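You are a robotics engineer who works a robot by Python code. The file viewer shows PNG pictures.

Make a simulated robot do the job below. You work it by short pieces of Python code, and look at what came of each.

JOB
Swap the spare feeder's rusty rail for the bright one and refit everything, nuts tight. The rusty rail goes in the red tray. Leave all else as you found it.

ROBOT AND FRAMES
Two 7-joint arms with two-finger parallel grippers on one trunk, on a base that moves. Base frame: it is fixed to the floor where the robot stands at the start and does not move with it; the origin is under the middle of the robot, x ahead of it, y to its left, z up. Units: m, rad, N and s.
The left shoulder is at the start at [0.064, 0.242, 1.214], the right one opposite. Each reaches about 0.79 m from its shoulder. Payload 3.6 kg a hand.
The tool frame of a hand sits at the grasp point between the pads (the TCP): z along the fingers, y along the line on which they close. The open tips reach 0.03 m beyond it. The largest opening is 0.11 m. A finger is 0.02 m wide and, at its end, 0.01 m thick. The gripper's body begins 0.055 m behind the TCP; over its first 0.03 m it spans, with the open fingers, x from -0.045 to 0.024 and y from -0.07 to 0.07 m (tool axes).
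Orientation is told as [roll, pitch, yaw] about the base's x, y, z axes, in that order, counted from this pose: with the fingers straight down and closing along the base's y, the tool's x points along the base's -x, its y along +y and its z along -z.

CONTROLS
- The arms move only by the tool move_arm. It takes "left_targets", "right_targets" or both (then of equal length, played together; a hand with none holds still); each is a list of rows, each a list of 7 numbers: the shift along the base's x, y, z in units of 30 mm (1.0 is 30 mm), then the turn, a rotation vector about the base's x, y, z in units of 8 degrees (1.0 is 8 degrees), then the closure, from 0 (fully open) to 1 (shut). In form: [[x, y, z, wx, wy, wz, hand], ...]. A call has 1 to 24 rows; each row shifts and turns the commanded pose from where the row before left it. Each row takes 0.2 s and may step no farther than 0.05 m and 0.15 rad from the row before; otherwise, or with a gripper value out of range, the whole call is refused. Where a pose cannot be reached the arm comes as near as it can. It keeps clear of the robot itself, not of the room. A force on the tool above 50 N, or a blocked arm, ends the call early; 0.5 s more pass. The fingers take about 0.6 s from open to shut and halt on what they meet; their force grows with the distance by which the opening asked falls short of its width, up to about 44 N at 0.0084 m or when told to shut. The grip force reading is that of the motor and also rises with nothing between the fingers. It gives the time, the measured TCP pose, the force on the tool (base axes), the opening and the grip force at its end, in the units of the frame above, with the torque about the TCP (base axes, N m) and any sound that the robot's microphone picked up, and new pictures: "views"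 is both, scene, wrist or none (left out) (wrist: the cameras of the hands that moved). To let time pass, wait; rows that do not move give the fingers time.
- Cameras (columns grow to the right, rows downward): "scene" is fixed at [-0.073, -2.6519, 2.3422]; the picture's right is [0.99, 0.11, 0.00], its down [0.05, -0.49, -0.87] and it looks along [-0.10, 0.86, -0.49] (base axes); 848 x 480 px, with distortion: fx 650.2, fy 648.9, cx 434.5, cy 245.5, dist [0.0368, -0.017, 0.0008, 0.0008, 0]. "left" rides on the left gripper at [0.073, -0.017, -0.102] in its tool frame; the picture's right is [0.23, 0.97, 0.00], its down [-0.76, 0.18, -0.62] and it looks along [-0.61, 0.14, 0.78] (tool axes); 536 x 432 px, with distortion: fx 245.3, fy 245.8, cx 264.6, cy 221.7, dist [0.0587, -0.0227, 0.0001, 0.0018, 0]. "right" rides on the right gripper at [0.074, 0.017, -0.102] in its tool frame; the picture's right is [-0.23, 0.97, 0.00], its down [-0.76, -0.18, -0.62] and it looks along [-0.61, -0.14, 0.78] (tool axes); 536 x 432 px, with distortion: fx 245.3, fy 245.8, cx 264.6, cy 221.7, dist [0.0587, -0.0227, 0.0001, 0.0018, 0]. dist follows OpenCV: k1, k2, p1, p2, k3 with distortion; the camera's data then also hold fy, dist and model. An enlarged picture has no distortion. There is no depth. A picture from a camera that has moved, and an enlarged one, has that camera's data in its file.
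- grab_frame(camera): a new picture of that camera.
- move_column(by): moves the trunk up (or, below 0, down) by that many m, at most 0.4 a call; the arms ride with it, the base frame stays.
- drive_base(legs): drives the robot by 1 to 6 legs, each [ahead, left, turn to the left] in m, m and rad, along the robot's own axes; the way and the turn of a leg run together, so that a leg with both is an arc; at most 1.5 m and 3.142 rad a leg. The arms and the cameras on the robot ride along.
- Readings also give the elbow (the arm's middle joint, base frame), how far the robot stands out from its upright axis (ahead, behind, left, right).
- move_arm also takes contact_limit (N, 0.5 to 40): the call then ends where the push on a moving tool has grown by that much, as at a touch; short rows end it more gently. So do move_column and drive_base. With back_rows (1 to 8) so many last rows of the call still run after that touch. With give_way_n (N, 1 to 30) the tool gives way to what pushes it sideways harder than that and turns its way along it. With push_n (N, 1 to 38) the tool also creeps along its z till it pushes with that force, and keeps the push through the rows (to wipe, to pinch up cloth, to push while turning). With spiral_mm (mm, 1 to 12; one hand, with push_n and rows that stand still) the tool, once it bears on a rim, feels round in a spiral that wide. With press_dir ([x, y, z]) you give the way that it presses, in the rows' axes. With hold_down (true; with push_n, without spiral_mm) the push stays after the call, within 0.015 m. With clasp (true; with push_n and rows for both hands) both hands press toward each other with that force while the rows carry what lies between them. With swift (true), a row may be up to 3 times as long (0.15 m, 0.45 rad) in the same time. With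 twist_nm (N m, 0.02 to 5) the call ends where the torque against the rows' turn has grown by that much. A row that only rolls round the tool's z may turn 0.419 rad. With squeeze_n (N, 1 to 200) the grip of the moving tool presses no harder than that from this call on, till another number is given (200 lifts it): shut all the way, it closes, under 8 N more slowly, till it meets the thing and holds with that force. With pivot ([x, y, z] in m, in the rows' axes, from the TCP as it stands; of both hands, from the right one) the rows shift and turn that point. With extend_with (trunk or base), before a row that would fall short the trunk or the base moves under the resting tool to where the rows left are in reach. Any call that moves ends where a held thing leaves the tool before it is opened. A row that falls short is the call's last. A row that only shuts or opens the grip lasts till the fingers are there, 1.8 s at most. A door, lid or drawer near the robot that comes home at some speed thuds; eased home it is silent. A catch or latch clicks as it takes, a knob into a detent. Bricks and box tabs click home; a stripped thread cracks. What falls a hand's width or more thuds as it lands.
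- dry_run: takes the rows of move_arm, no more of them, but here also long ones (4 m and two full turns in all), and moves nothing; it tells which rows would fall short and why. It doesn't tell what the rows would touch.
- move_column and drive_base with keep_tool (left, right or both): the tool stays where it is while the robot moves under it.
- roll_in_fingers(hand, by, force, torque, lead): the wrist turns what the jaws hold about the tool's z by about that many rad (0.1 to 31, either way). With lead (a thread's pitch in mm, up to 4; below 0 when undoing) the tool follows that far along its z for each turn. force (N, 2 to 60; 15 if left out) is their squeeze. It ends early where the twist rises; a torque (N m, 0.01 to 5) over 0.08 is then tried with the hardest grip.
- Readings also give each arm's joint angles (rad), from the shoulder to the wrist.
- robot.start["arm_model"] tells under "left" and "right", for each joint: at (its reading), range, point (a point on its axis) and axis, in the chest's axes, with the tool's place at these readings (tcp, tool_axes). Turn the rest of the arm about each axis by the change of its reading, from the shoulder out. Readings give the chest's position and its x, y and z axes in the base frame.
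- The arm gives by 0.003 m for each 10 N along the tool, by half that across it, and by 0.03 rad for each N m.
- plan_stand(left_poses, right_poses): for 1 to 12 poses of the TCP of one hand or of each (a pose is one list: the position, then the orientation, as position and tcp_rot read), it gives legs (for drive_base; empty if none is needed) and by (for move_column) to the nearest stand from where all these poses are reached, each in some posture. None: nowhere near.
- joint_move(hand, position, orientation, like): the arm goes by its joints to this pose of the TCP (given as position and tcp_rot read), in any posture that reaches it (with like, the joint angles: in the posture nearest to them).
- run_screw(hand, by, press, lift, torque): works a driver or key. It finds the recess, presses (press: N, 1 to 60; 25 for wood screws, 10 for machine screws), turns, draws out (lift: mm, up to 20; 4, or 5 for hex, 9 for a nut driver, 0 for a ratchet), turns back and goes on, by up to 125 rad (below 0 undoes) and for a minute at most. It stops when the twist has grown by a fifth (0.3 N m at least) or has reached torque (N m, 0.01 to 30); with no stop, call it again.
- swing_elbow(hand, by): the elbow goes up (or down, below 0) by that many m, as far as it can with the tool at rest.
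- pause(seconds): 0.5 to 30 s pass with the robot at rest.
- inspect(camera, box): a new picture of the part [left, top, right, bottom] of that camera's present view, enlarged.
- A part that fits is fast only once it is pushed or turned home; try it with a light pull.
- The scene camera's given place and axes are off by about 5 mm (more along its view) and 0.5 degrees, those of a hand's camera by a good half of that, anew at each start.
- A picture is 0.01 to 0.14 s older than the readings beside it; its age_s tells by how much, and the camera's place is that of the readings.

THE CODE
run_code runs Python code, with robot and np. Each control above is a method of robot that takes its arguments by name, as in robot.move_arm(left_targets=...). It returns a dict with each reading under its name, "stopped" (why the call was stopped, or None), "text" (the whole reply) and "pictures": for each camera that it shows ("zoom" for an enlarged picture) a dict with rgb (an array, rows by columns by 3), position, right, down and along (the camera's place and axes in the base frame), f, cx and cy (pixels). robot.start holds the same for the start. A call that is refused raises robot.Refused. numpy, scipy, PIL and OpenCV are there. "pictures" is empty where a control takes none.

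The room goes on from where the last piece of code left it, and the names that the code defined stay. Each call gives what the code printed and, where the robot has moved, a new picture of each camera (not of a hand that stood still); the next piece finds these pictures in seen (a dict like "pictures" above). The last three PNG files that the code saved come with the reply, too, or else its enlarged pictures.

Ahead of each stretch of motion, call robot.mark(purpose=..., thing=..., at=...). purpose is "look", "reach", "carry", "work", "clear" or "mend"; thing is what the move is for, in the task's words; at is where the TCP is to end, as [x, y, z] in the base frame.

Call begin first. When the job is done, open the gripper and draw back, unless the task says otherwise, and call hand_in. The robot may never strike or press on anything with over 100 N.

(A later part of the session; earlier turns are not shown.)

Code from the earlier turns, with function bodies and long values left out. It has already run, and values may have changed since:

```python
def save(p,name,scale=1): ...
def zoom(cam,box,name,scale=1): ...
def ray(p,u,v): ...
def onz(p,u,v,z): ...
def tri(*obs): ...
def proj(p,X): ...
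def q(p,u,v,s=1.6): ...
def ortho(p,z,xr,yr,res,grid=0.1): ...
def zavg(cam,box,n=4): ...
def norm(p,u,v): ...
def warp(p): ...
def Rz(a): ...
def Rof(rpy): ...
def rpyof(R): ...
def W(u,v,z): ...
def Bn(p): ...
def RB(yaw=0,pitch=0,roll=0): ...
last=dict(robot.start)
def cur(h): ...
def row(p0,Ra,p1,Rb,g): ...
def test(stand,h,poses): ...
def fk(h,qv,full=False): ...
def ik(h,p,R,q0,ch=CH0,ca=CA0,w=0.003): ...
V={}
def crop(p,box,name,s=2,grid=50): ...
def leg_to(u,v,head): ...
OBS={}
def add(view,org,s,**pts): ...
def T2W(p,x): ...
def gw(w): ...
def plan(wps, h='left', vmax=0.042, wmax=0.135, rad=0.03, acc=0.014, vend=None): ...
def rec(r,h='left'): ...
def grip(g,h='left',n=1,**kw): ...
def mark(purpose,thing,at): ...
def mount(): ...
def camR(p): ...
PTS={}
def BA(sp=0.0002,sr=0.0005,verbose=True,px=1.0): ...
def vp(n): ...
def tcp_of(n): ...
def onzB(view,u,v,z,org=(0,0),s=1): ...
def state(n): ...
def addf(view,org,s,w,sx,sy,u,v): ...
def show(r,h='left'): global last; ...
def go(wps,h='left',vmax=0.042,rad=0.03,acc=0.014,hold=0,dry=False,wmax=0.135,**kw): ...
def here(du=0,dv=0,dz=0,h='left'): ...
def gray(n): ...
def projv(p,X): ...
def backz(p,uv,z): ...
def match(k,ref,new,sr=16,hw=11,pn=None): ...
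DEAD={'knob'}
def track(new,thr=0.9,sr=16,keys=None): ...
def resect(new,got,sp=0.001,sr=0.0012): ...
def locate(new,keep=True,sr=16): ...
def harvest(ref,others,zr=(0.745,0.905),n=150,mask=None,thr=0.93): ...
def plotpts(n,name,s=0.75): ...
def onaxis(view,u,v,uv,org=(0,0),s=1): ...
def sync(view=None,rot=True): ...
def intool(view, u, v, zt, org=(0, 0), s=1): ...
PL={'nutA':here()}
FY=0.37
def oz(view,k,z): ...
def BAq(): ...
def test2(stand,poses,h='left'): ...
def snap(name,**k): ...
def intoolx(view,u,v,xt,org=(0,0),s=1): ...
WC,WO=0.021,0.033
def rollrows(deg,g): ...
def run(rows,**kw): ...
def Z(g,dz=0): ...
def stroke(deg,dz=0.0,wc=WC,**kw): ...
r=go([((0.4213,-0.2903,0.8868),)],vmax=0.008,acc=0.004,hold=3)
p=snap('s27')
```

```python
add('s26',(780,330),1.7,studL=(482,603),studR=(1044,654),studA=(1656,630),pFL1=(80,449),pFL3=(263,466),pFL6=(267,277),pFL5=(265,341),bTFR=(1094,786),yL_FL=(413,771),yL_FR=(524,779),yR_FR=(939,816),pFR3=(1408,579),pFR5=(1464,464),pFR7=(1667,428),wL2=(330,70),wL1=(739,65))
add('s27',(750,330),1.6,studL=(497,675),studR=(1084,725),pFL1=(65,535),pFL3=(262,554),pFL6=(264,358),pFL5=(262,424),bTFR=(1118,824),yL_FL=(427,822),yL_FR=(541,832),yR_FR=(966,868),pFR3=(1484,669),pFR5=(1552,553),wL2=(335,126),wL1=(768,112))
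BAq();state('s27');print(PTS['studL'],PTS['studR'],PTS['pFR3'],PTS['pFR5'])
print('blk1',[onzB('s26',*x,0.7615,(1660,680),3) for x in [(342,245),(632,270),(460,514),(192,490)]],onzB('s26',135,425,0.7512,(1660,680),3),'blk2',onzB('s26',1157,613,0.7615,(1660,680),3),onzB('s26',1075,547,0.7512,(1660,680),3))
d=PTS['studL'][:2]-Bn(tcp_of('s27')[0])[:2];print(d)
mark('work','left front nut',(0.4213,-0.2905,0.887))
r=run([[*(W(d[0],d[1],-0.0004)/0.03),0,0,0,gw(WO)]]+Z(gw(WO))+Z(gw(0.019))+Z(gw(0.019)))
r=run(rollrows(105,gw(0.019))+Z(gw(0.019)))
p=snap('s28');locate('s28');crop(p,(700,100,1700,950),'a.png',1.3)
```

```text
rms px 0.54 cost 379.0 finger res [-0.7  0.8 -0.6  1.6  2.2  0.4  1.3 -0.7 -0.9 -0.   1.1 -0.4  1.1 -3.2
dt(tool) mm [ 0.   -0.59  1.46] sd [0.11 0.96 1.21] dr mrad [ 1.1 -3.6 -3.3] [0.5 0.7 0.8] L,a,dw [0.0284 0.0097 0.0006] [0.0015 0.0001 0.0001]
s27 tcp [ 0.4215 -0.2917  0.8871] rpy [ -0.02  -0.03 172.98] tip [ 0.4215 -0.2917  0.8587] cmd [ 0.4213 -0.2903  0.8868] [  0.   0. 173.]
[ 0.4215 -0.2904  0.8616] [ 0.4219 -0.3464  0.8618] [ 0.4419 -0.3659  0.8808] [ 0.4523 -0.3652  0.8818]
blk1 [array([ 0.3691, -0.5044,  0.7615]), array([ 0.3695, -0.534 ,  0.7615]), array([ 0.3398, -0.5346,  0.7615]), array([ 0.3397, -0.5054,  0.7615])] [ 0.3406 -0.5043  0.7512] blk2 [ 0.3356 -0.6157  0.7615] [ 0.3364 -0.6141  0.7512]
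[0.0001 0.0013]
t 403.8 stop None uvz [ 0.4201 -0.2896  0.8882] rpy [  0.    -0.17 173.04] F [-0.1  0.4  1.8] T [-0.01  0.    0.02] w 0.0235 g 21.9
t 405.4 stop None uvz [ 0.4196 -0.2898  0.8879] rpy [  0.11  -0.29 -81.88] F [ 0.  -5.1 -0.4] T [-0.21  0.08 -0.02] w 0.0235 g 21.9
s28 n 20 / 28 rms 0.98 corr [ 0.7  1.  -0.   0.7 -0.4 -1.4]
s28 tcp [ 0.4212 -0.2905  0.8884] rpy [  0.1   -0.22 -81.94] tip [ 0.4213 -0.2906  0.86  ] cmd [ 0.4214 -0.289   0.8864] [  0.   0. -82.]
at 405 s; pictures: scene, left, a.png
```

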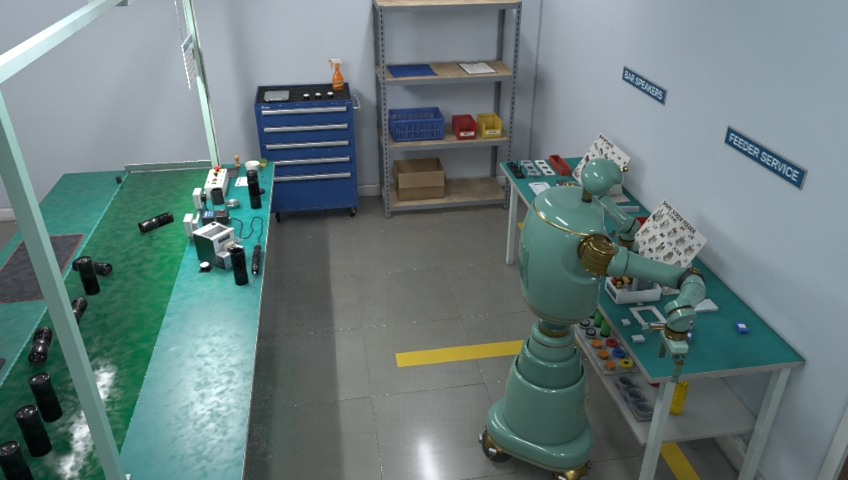

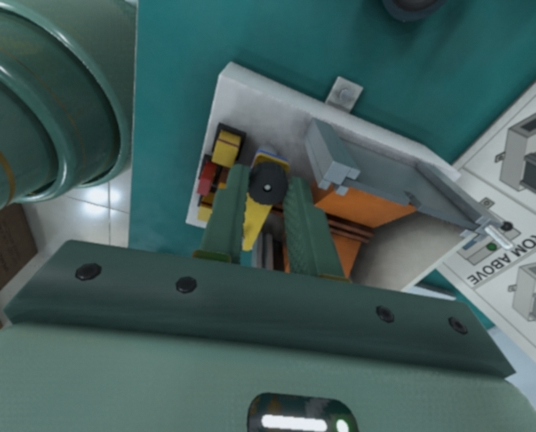

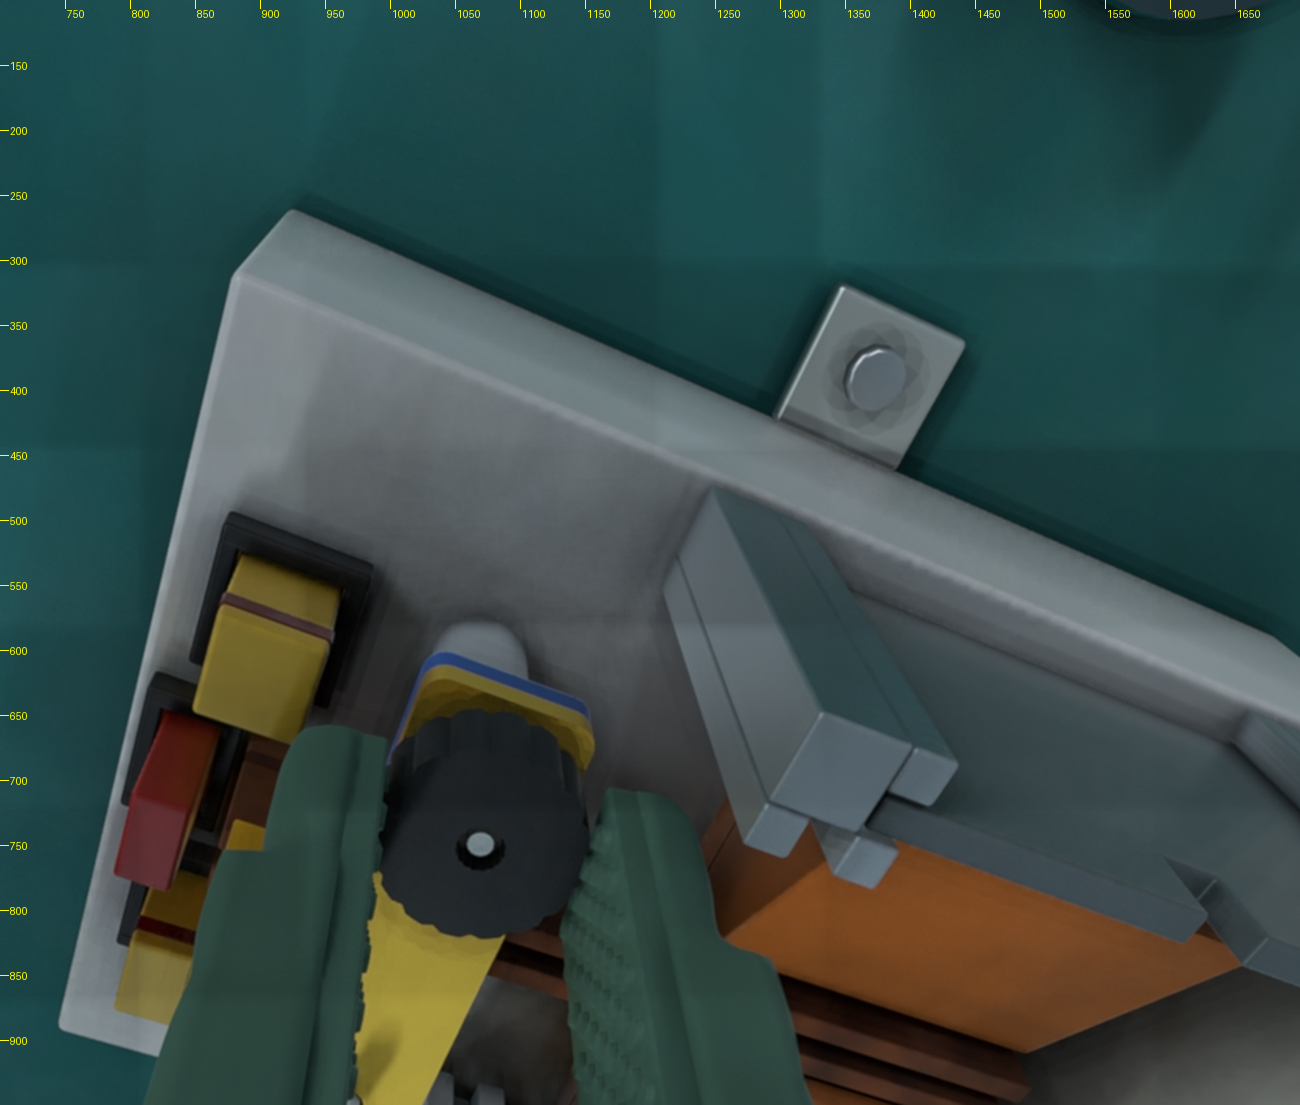

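```python
rows=Z(gw(WO))+[[*(W(0,-0.0011,-0.0008)/0.03),0,0,0,gw(WO)]]+rollrows(-107,gw(WO))+Z(gw(WO))+Z(gw(WC))+rollrows(107,gw(WC))+Z(gw(WC))
r=run(rows)
for i in range(12):
    r=stroke(107,dz=0.0001)
    if r['stopped']: break
r=go([(here(dz=0.016),)],contact_limit=5,vmax=0.002,acc=0.002)
p=snap('s29',box=(170,70,440,250));locate('s29');save(p,'a.png',1.4)
```

```text
t 410.7 stop None uvz [ 0.4211 -0.2903  0.8874] rpy [  0.11   0.11 -82.05] F [-1.2 -0.4  2.2] T [-0.01 -0.07  0.03] w 0.0241 g 14.6
t 414.6 stop None uvz [ 0.4205 -0.2894  0.8874] rpy [  0.23  -0.46 -81.93] F [ 0.8 -2.4  0.5] T [-0.12  0.06  0.01] w 0.0238 g 11.7
t 418.6 stop None uvz [ 0.4202 -0.2908  0.8871] rpy [  0.17  -0.06 -82.11] F [ 2.1 -2.2  1.1] T [-0.07 -0.03 -0.04] w 0.024 g 15.0
t 422.6 stop None uvz [ 0.4204 -0.2911  0.8868] rpy [ -0.06  -0.29 -81.82] F [ 2.  -3.3 -0.2] T [-0.12  0.05 -0.04] w 0.0236 g 11.6
t 426.9 stop None uvz [ 0.4204 -0.2911  0.8867] rpy [  0.    -0.06 -81.99] F [ 1.8 -1.8  0.5] T [-0.03 -0.   -0.03] w 0.0244 g 14.7
t 430.9 stop None uvz [ 0.4201 -0.2909  0.8867] rpy [  0.29  -0.34 -81.99] F [ 4.4 -0.6  0.5] T [ 0.02 -0.02 -0.01] w 0.0238 g 11.2
t 436.1 stop None uvz [ 0.4202 -0.2912  0.8886] rpy [  0.    -0.17 -81.99] F [ 2.7 -0.4  0.8] T [-0.03  0.01 -0.03] w 0.0241 g 14.2
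t 440.2 stop None uvz [ 0.4213 -0.29    0.887 ] rpy [ -0.11  -0.23 -81.93] F [-1.5 -0.7  1.1] T [0.03 0.02 0.01] w 0.0236 g 12.1
t 444.3 stop None uvz [ 0.4199 -0.2894  0.8879] rpy [  0.17  -0.17 -81.82] F [0.3 0.8 7. ] T [ 0.06 -0.02 -0.03] w 0.024 g 15.2
t 448.9 stop None uvz [ 0.4212 -0.2896  0.8872] rpy [  0.17  -0.11 -81.88] F [-1.4  0.5  1.5] T [ 0.03 -0.03 -0.01] w 0.0237 g 11.6
t 453.1 stop None uvz [ 0.4212 -0.2898  0.8877] rpy [  0.17   0.06 -82.22] F [1.  0.2 0.5] T [-0.   -0.01 -0.02] w 0.024 g 15.0
t 457.4 stop None uvz [ 0.4213 -0.2899  0.8875] rpy [ -0.    -0.06 -82.11] F [0.7 0.5 1.3] T [-0.    0.02 -0.02] w 0.0236 g 11.7
t 461.8 stop None uvz [ 0.4213 -0.2893  0.887 ] rpy [ -0.11  -0.06 -81.93] F [-0.7 -0.1  0.4] T [ 0.01 -0.01  0.01] w 0.0241 g 14.8
t 463.8 stop None uvz [ 0.4198 -0.2895  0.9041] rpy [  0.     0.   -82.05] F [-0.1  0.1 -0.4] T [ 0.01  0.03 -0.04] w 0.0241 g 15.4
s29 n 7 / 9 rms 1.13 corr [-0.1  0.2  2.   0.5  0.4 -0.3]
s29 tcp [ 0.4207 -0.2901  0.9042] rpy [ -0.06   0.03 -82.21] tip [ 0.4206 -0.2901  0.8758] cmd [ 0.4214 -0.2901  0.9028] [  0.   0. -82.]
at 464 s; pictures: scene, left, a.png
```

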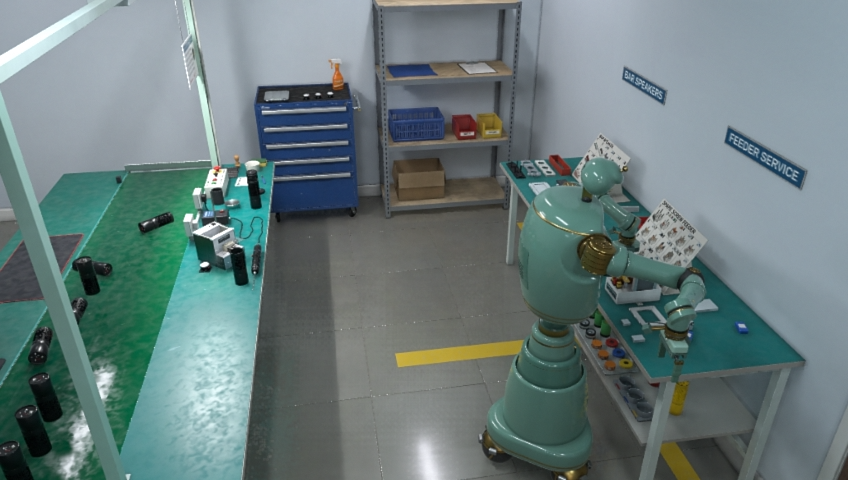

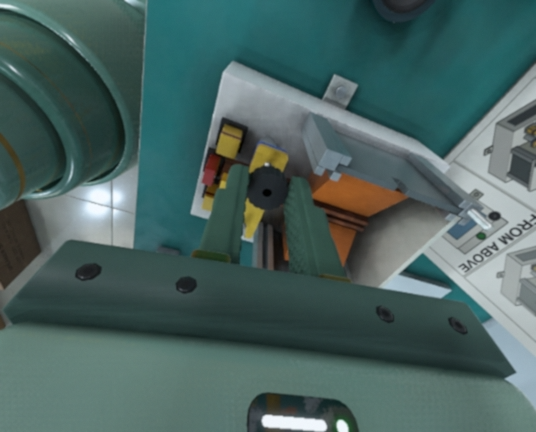

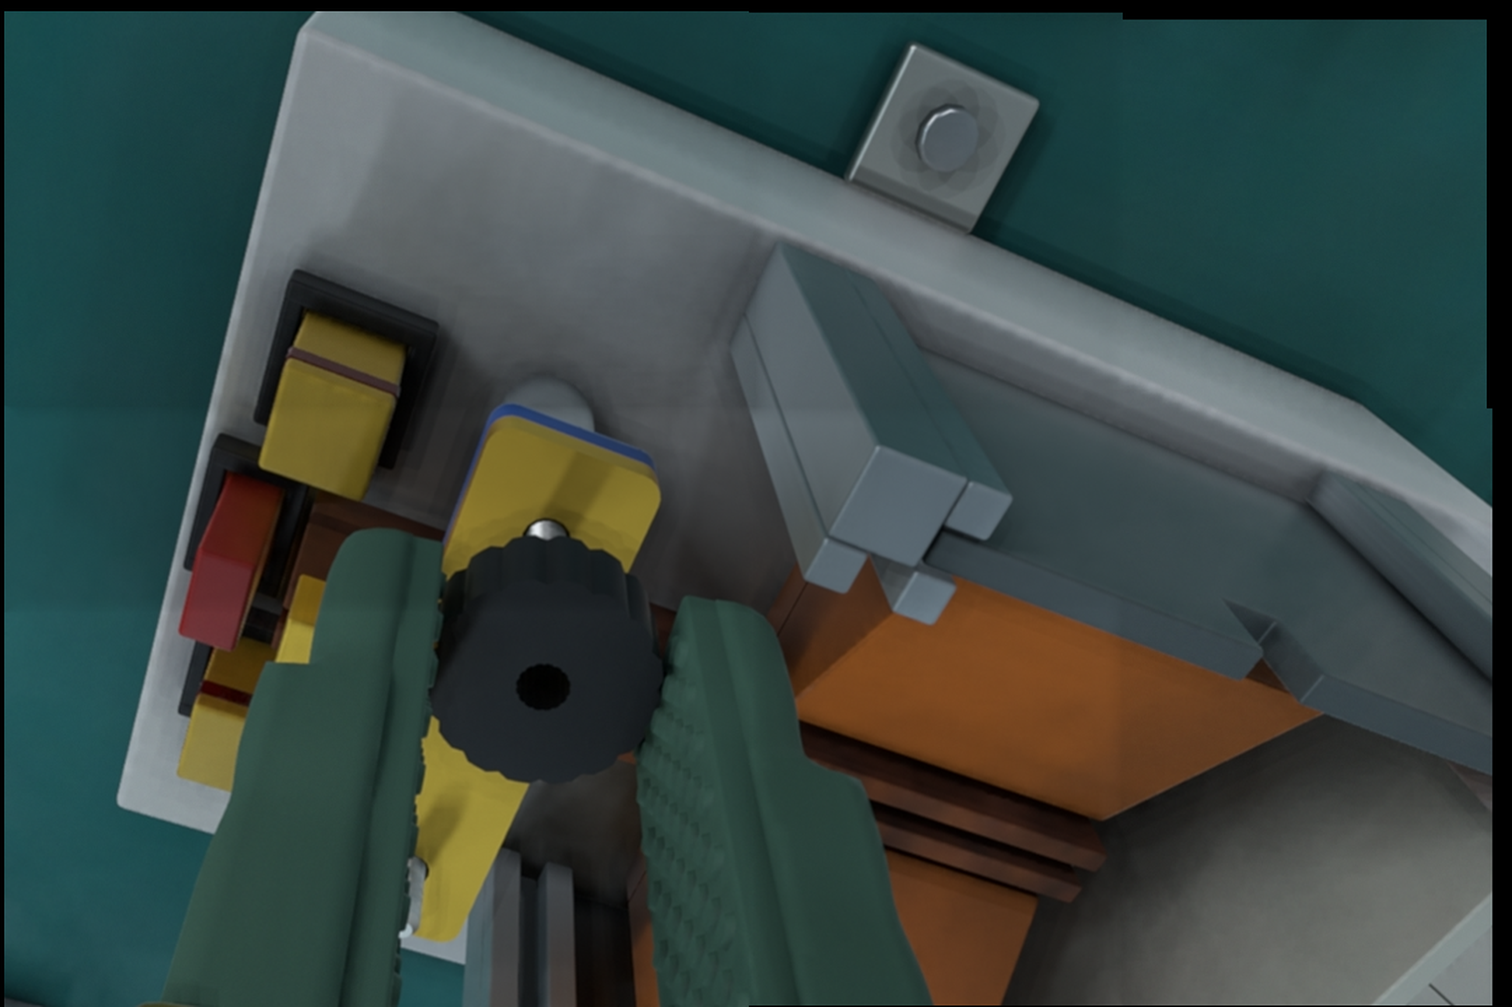

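```python
mark('carry','left front nut',(0.36,-0.095,0.786))
r=go([(here(dz=0.035),None,gw(0.02)),((0.38,-0.18,0.935),RB(-40)),((0.36,-0.095,0.88),RB(FY)),((0.36,-0.095,0.795),)],wmax=0.148)
r=go([((0.36,-0.095,0.779),)],contact_limit=3,vmax=0.0025,acc=0.003)
assert r['stopped']
mark('clear','left front nut',(0.36,-0.095,0.85))
r=grip(gw(0.036));PL['nutL']=here()
p=snap('nutL_down',box=(200,125,334,233));save(p,'b.png',1.5)
mark('reach','hold-down plate',(0.4005,-0.3185,0.877))
r=go([(here(dz=0.11),),((0.39,-0.25,0.925),None,gw(0.036)),((0.4,-0.3185,0.925),),((0.4,-0.3185,0.90),)],hold=2)
p=snap('s30');locate('s30');crop(p,(650,330,1550,1000),'a.png',1.8)
```

```text
t 467.3 stop None uvz [ 0.3589 -0.0949  0.7948] rpy [-0.11  0.23  0.23] F [ 0.4 -0.5  0.8] T [ 0.01 -0.01 -0.02] w 0.024 g 21.2
t 469.0 stop stopped in row 6 (left hand): the force on the tool changed by as much as was asked; the commanded pose now lies on the row's line, as far along as the tool got uvz [ 0.3598 -0.0943  0.7872] rpy [-0.11  0.23  0.23] F [-0.5  0.4  1.7] T [-0.    0.02  0.02] w 0.024 g 21.2
    stopped in row 6 (left hand): the force on the tool changed by as much as was asked; the commanded pose now lies on the row's line, as far along as the tool got
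t 469.6 stop None uvz [ 0.36   -0.0941  0.7868] rpy [-0.06 -0.29  0.17] F [ 0.8  0.4 -0.9] T [ 0.04  0.03 -0.01] w 0.0359 g 0.1
t 472.4 stop None uvz [ 0.4002 -0.3178  0.8994] rpy [-0.06  0.17  0.23] F [0.2 0.6 0.1] T [-0.03  0.01  0.01] w 0.0359 g 0.0
s30 n 20 / 25 rms 1.05 corr [-0.1 -1.2  0.6 -0.4  1.2 -0.1]
s30 tcp [ 0.4009 -0.3187  0.9001] rpy [-0.02  0.16  0.24] tip [ 0.4008 -0.3187  0.8717] cmd [ 0.4    -0.3185  0.9   ] [0.   0.   0.37]
at 472 s; pictures: scene, left, b.png, a.png
```

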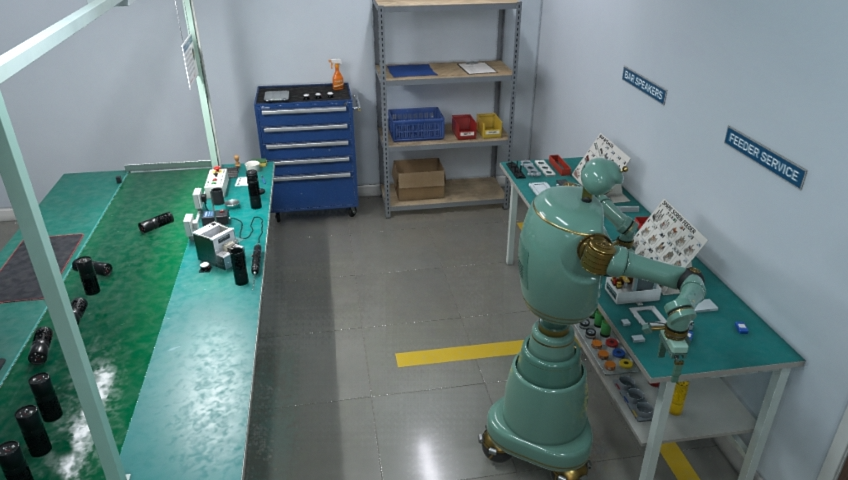

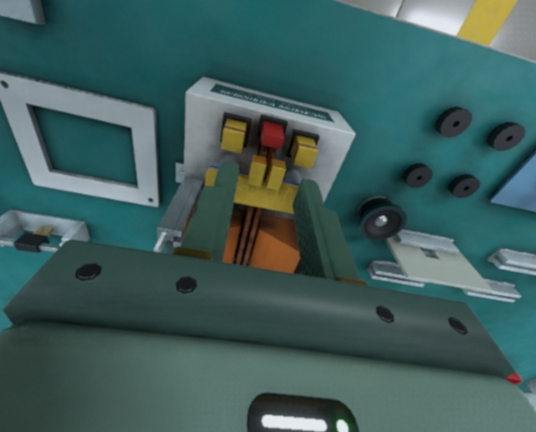

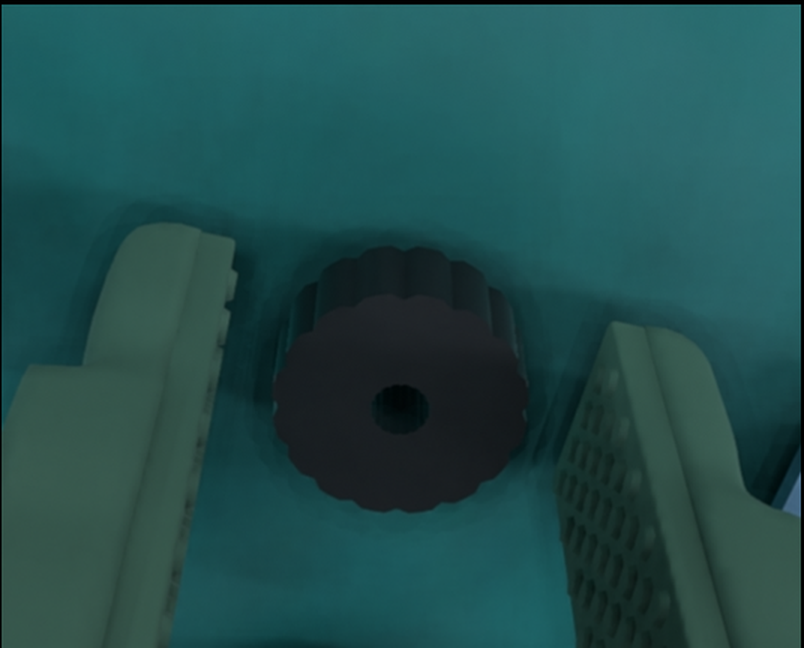

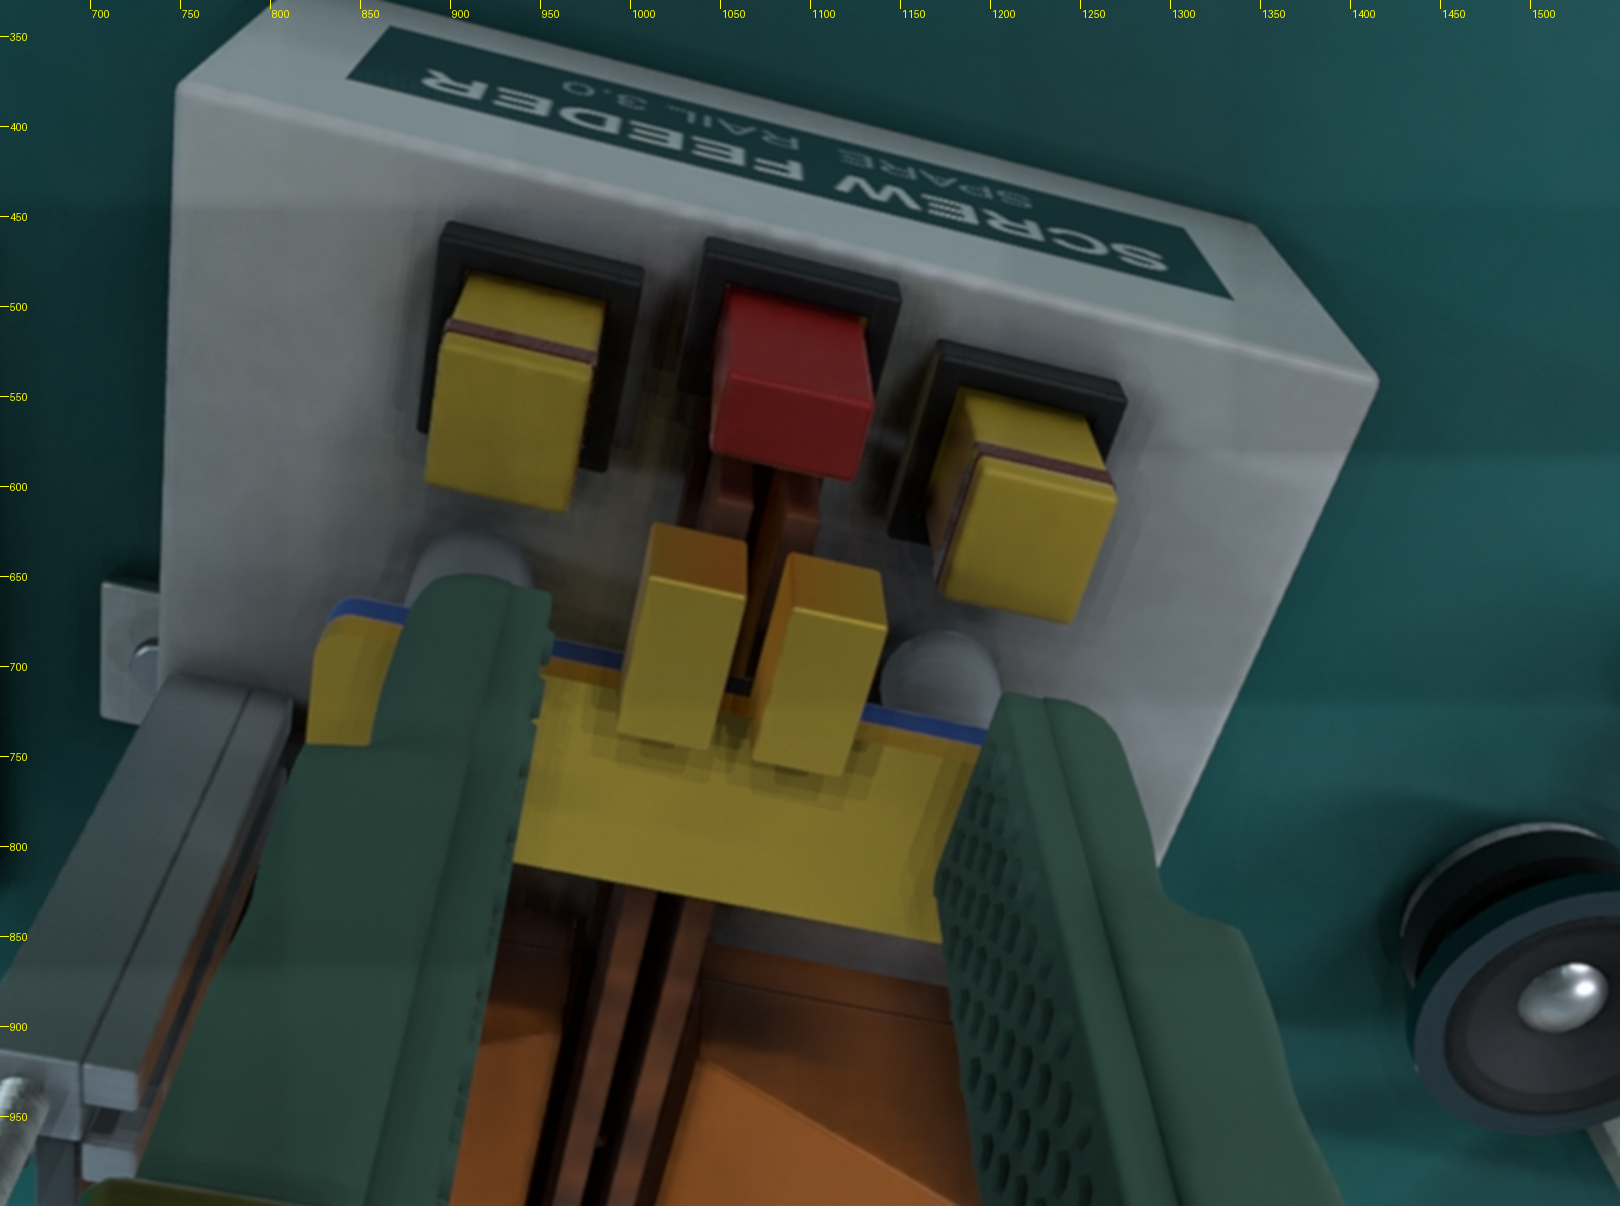

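```python
o=(650,330);s_=1.8
for k in PTS:
    if k.startswith('tab'): DEAD.add(k);OBS[k].pop('s30',None);OBS[k].pop('s29',None)
add('s30',o,s_,labBR=(390,26),labTL=(1234,300),bTFR=(178,87),bTFL=(1378,381),red_FL=(873,404),red_FR=(718,370),red_RL=(852,480),yR_FR=(446,336),yR_FL=(592,368),yR_RL=(566,512),yL_FR=(982,458),yL_FL=(1117,492),yL_RL=(1071,623),pFR3=(83,1064))
del OBS['pFR3']['s30']
BAq();state('s30')
tb=[onzB('s30',*x,0.8563,o,s_) for x in [(649,577),(745,597),(792,608),(887,628),(617,733),(842,776)]];print(np.array(tb))
print('tab bottom',onaxis('s30',654,522,tb[0][:2],o,s_),onaxis('s30',881,572,tb[3][:2],o,s_))
print('plate front top/bottom, shim bottom',[onzB('s30',940,v,z,o,s_) for v,z in [(753,0.8485),(736,0.8455),(719,0.8425)]])
print('plate rear',onzB('s30',750,904,0.8485,o,s_),onzB('s26',800,470,0.8485,(780,330),1.7),'front',onzB('s26',900,681,0.8485,(780,330),1.7),'end',onzB('s26',1125,605,0.8485,(780,330),1.7),onzB('s30',311,700,0.8485,o,s_),'hole',onaxis('s26',1013,596,PTS['studR'][:2],(780,330),1.7))
print('rail front top',onzB('s30',735,501,0.84,o,s_),onzB('s30',800,515,0.84,o,s_))
```

```text
rms px 0.57 cost 423.3 finger res [-0.8  0.8 -0.8  1.6  2.1  0.4  1.2 -0.6 -1.  -0.1  0.9 -0.4  1.  -3.1
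dt(tool) mm [ 0.03 -0.72  1.49] sd [0.11 0.96 1.21] dr mrad [ 1.2 -3.6 -3.3] [0.4 0.7 0.8] L,a,dw [0.0284 0.0097 0.0006] [0.0015 0.0001 0.0001]
s30 tcp [ 0.4008 -0.3187  0.9   ] rpy [-0.03  0.12  0.24] tip [ 0.4007 -0.3187  0.8716] cmd [ 0.4    -0.3185  0.9   ] [0.   0.   0.37]
[[ 0.3951 -0.3295  0.8563]
 [ 0.395  -0.3208  0.8563]
 [ 0.3951 -0.3165  0.8563]
 [ 0.395  -0.3078  0.8563]
 [ 0.4111 -0.3292  0.8563]
 [ 0.4107 -0.3076  0.8563]]
tab bottom [ 0.3951 -0.3295  0.8445] [ 0.3949 -0.3076  0.8447]
plate front top/bottom, shim bottom [array([ 0.4103, -0.2973,  0.8485]), array([ 0.4101, -0.2971,  0.8455]), array([ 0.4098, -0.2969,  0.8425])]
plate rear [ 0.4325 -0.3113  0.8485] [ 0.433  -0.3213  0.8485] front [ 0.4107 -0.3375  0.8485] end [ 0.4222 -0.3587  0.8485] [ 0.419  -0.3584  0.8485] hole [ 0.422  -0.3466  0.8487]
rail front top [ 0.3932 -0.3223  0.84  ] [ 0.3931 -0.3159  0.84  ]
at 472 s; pictures: none, as the robot has not moved
```

```python
r=go([((0.3995,-0.3185,0.878),None,gw(0.032))],vmax=0.008,acc=0.004,hold=2)
r=grip(1.0,squeeze_n=35,n=2)
p=snap('hd_grip');locate('hd_grip');crop(p,(650,330,1550,1000),'a.png',1.5)
```

```text
t 473.8 stop None uvz [ 0.3996 -0.3181  0.8778] rpy [-0.06  0.17  0.23] F [-0.4  1.1  0.2] T [-0.   -0.01  0.01] w 0.0329 g 0.0
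t 475.0 stop None uvz [ 0.3994 -0.3181  0.8779] rpy [-0.06  0.29  0.23] F [-0.  -0.5  0.1] T [-0.02  0.02  0.  ] w 0.0209 g 34.5
hd_grip n 20 / 30 rms 1.05 corr [-0.1  1.1  0.1 -0.3  1.6 -0.5]
hd_grip tcp [ 0.4002 -0.3184  0.8769] rpy [0.01 0.34 0.24] tip [ 0.4    -0.3184  0.8485] cmd [ 0.3995 -0.3185  0.878 ] [0.   0.   0.37]
at 475 s; pictures: scene, left, a.png
```

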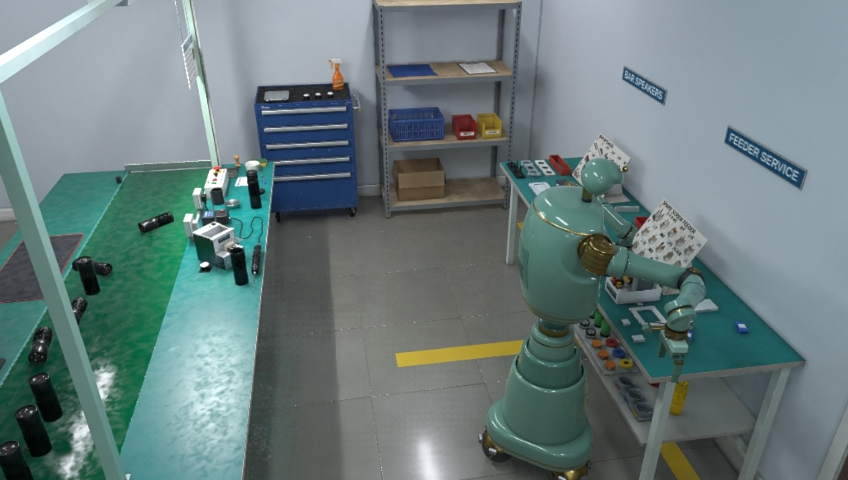

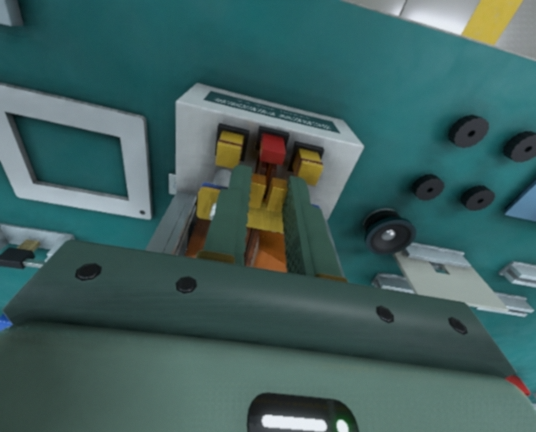

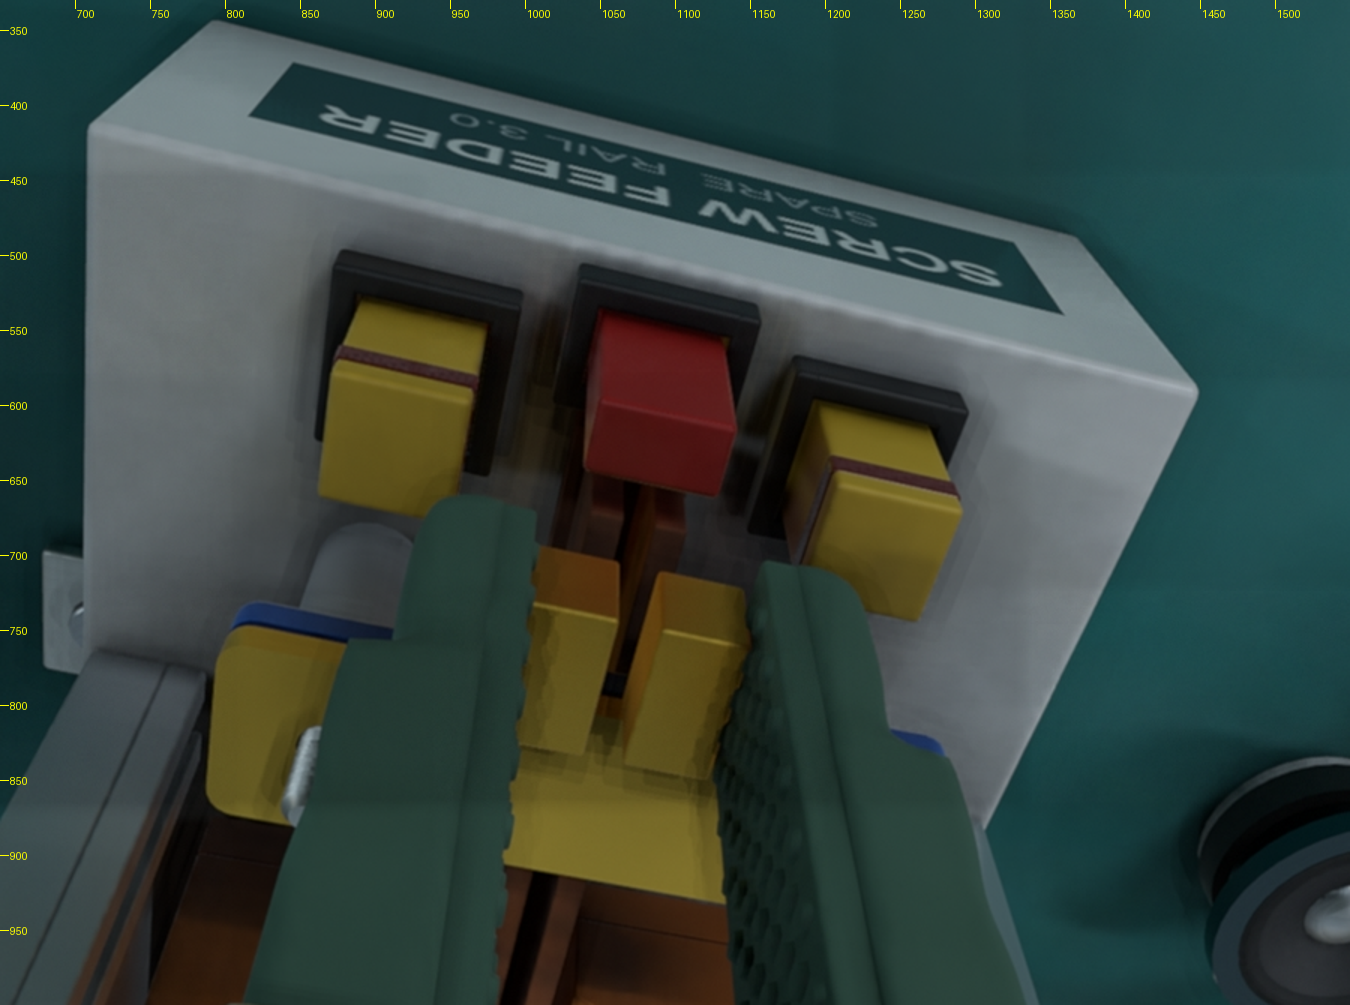

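```python
mark('carry','hold-down plate',(0.343,-0.63,0.794))
r=go([(here(dz=0.021),)],contact_limit=8,vmax=0.004,acc=0.004)
p=snap('hd_up');locate('hd_up');crop(p,(650,330,1550,1000),'a.png',1.5)
wp=[((0.392,-0.32,0.912),),((0.37,-0.50,0.90),),((0.346,-0.63,0.85),),((0.346,-0.63,0.812),)]
go(wp,dry=True)
```

```text
t 476.7 stop None uvz [ 0.3991 -0.3182  0.8972] rpy [-0.06  0.29  0.23] F [-0.2  0.2 -0.8] T [ 0.01 -0.01  0.  ] w 0.0209 g 33.9
hd_up n 28 / 33 rms 0.89 corr [-0.9  0.1 -0.2 -1.1  0.6  0.3]
hd_up tcp [ 0.3992 -0.3182  0.8975] rpy [-0.    0.29  0.25] tip [ 0.3991 -0.3182  0.8691] cmd [ 0.3995 -0.3185  0.899 ] [0.   0.   0.37]
12 every row is in reach
at 477 s; pictures: scene, left, a.png
```

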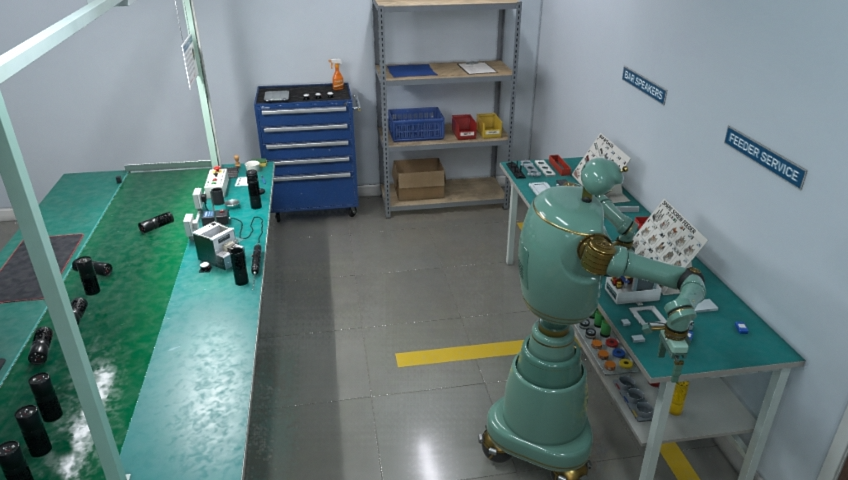

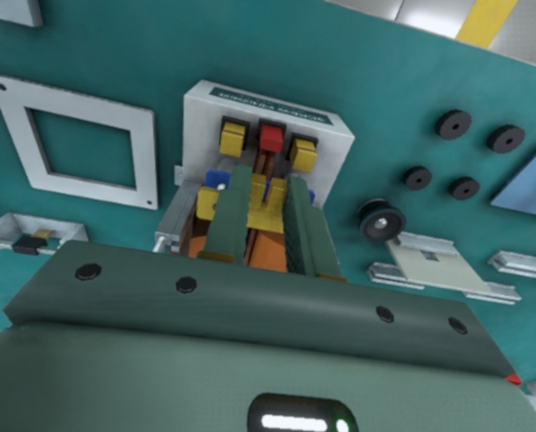

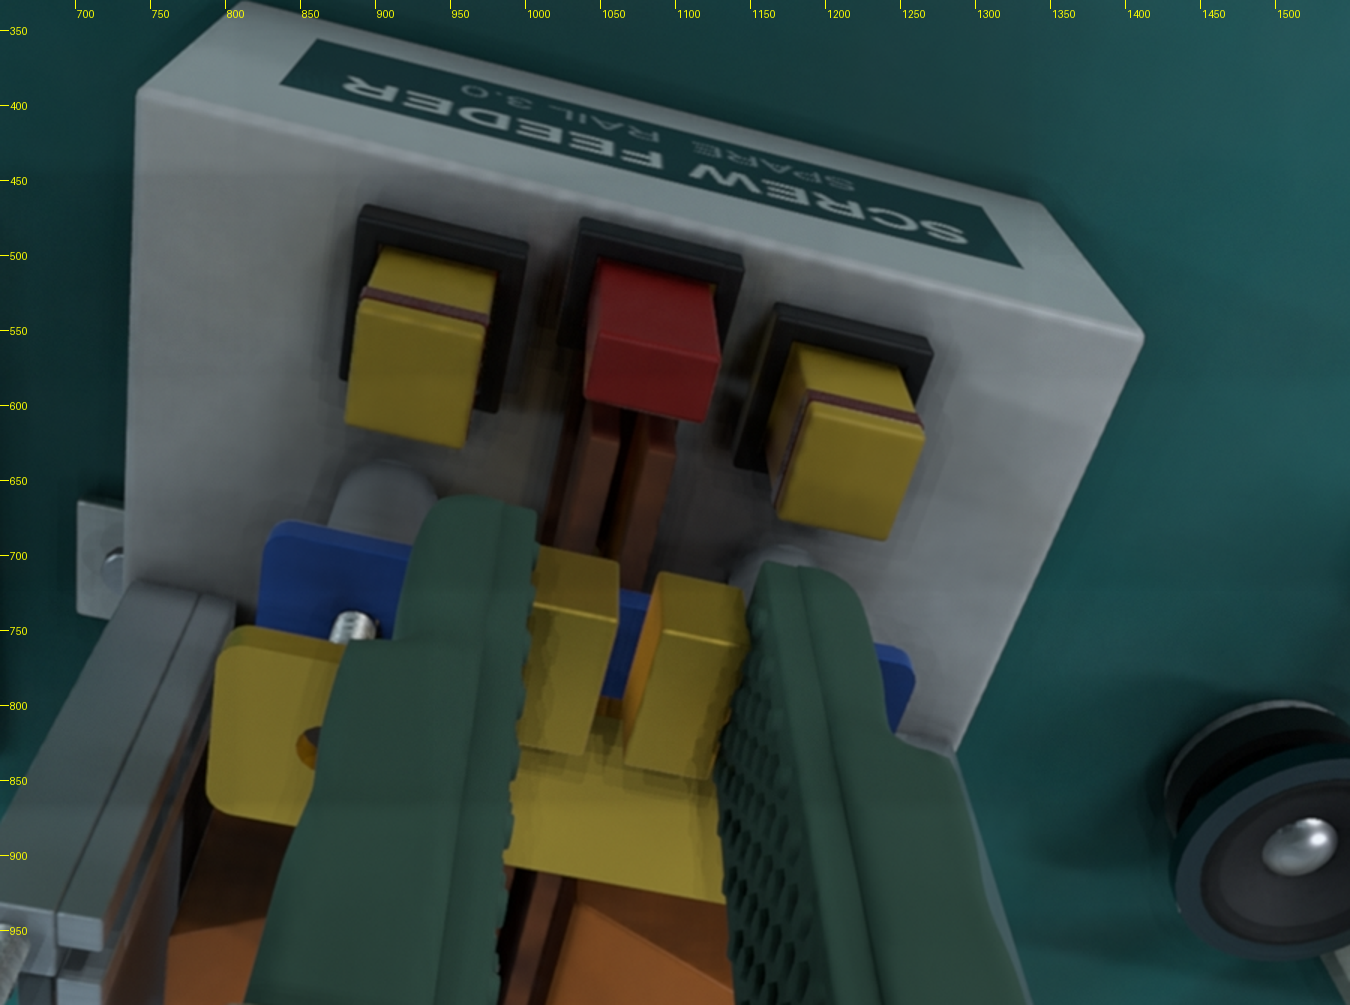

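```python
r=go(wp,vmax=0.036)
p=snap('s31');save(p,'a.png',0.75);state('s31')
```

```text
t 479.7 stop None uvz [ 0.3426 -0.6301  0.8103] rpy [-0.06  0.06  0.29] F [-1.1  0.6 -0.1] T [-0.02  0.04 -0.01] w 0.0209 g 34.3
s31 tcp [ 0.3437 -0.6306  0.8088] rpy [-0.03  0.03  0.33] tip [ 0.3437 -0.6306  0.7804] cmd [ 0.346 -0.63   0.812] [0.   0.   0.37]
at 480 s; pictures: scene, left, a.png
```

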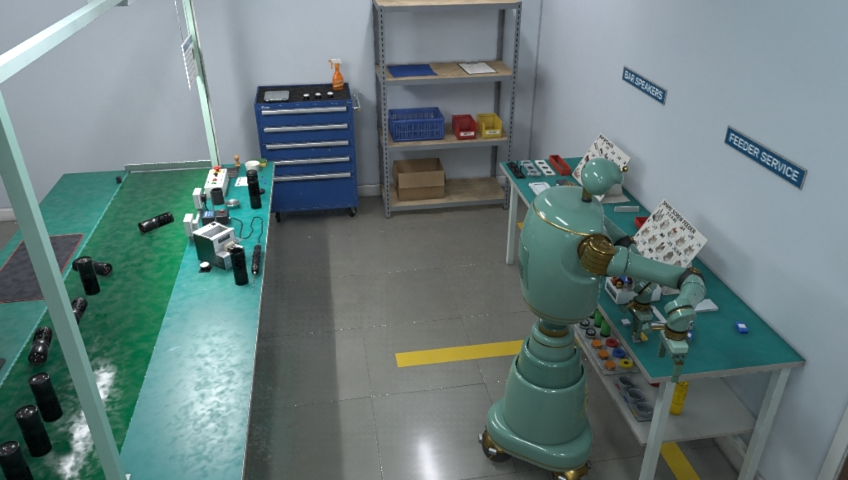

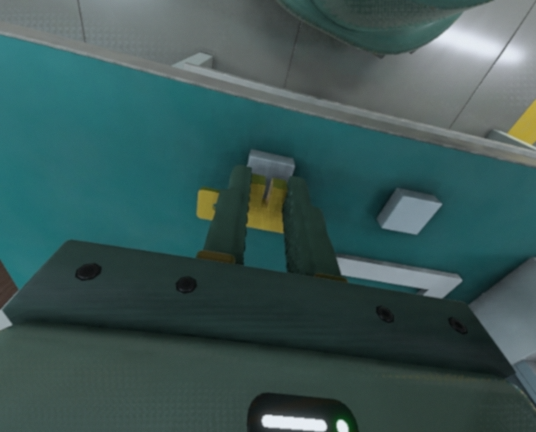

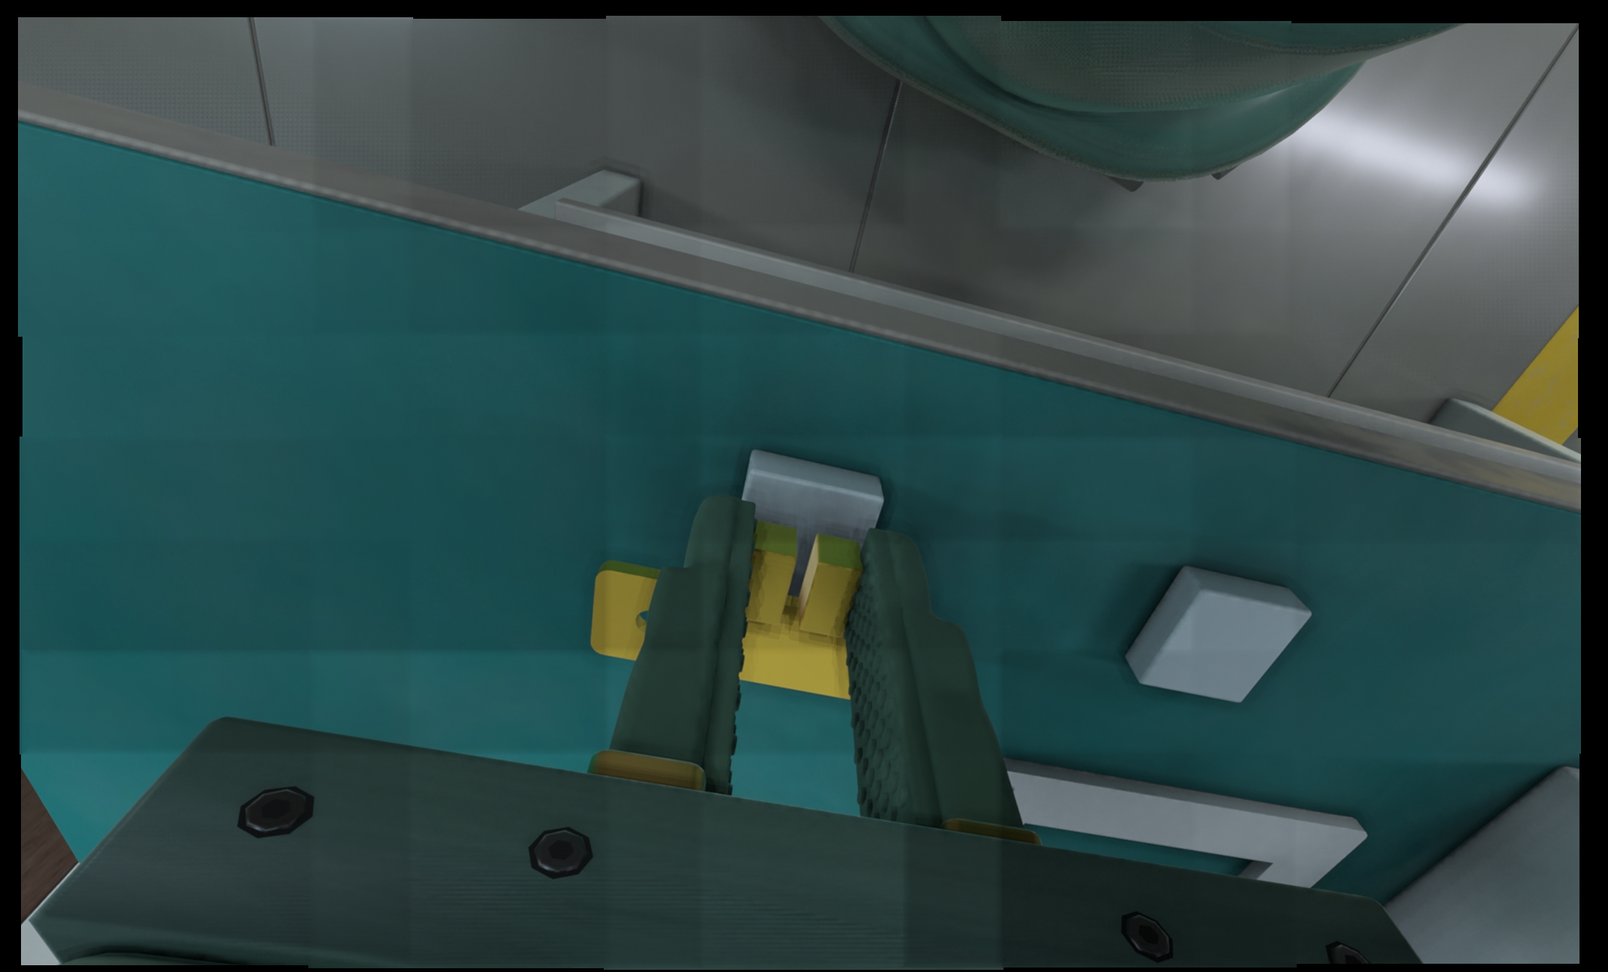

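```python
print([onzB('s31',*x,0.7612,s=0.75) for x in [(748,469),(883,499),(1200,594),(1311,613),(1241,702),(1140,684)]])
r=go([((0.3445,-0.63,0.787),)],contact_limit=3,vmax=0.003,acc=0.003)
assert r['stopped']
mark('clear','hold-down plate',(0.3445,-0.63,0.85))
r=grip(gw(0.034));PL['hd']=here()
p=snap('hd_down');crop(p,(650,330,1550,1000),'b.png',1.2);state('hd_down')
mark('reach','blue shim',(0.4215,-0.3185,0.868))
r=go([(here(dz=0.06),),((0.38,-0.45,0.925),None,gw(0.07)),((0.4215,-0.3185,0.93),None,gw(0.094)),((0.4215,-0.3185,0.895),)],hold=2)
p=snap('s32');locate('s32');crop(p,(600,330,1600,1000),'a.png',1.7)
```

```text
[array([ 0.3363, -0.6441,  0.7612]), array([ 0.3362, -0.6141,  0.7612]), array([ 0.3418, -0.5332,  0.7612]), array([ 0.3403, -0.504 ,  0.7612]), array([ 0.3698, -0.5032,  0.7612]), array([ 0.3705, -0.5326,  0.7612])]
t 481.9 stop stopped in row 8 (left hand): the force on the tool changed by as much as was asked; the commanded pose now lies on the row's line, as far along as the tool got uvz [ 0.3442 -0.6292  0.7946] rpy [-0.11  0.06  0.29] F [ 0.9  0.4 -0.3] T [-0.02 -0.06  0.01] w 0.0209 g 34.6
    stopped in row 8 (left hand): the force on the tool changed by as much as was asked; the commanded pose now lies on the row's line, as far along as the tool got
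t 482.5 stop None uvz [ 0.3438 -0.6293  0.7948] rpy [-0.06  0.06  0.29] F [-0.9 -0.6  0. ] T [ 0.02 -0.03 -0.03] w 0.0341 g 0.0
hd_down tcp [ 0.3434 -0.6295  0.7948] rpy [-0.17 -0.01  0.19] tip [ 0.3434 -0.6296  0.7664] cmd [ 0.345  -0.63    0.7946] [0.   0.   0.37]
t 485.6 stop None uvz [ 0.4188 -0.3148  0.8926] rpy [-0.11 -0.17  0.4 ] F [0.1 0.3 0.3] T [-0.01  0.01  0.01] w 0.0942 g 0.1
s32 n 18 / 24 rms 0.75 corr [ 1.3 -0.8 -0.5  0.8 -0.7 -0.8]
s32 tcp [ 0.4198 -0.3159  0.8933] rpy [-0.13 -0.1   0.3 ] tip [ 0.4199 -0.3159  0.8649] cmd [ 0.4215 -0.3185  0.895 ] [0.   0.   0.37]
at 486 s; pictures: scene, left, b.png, a.png
```

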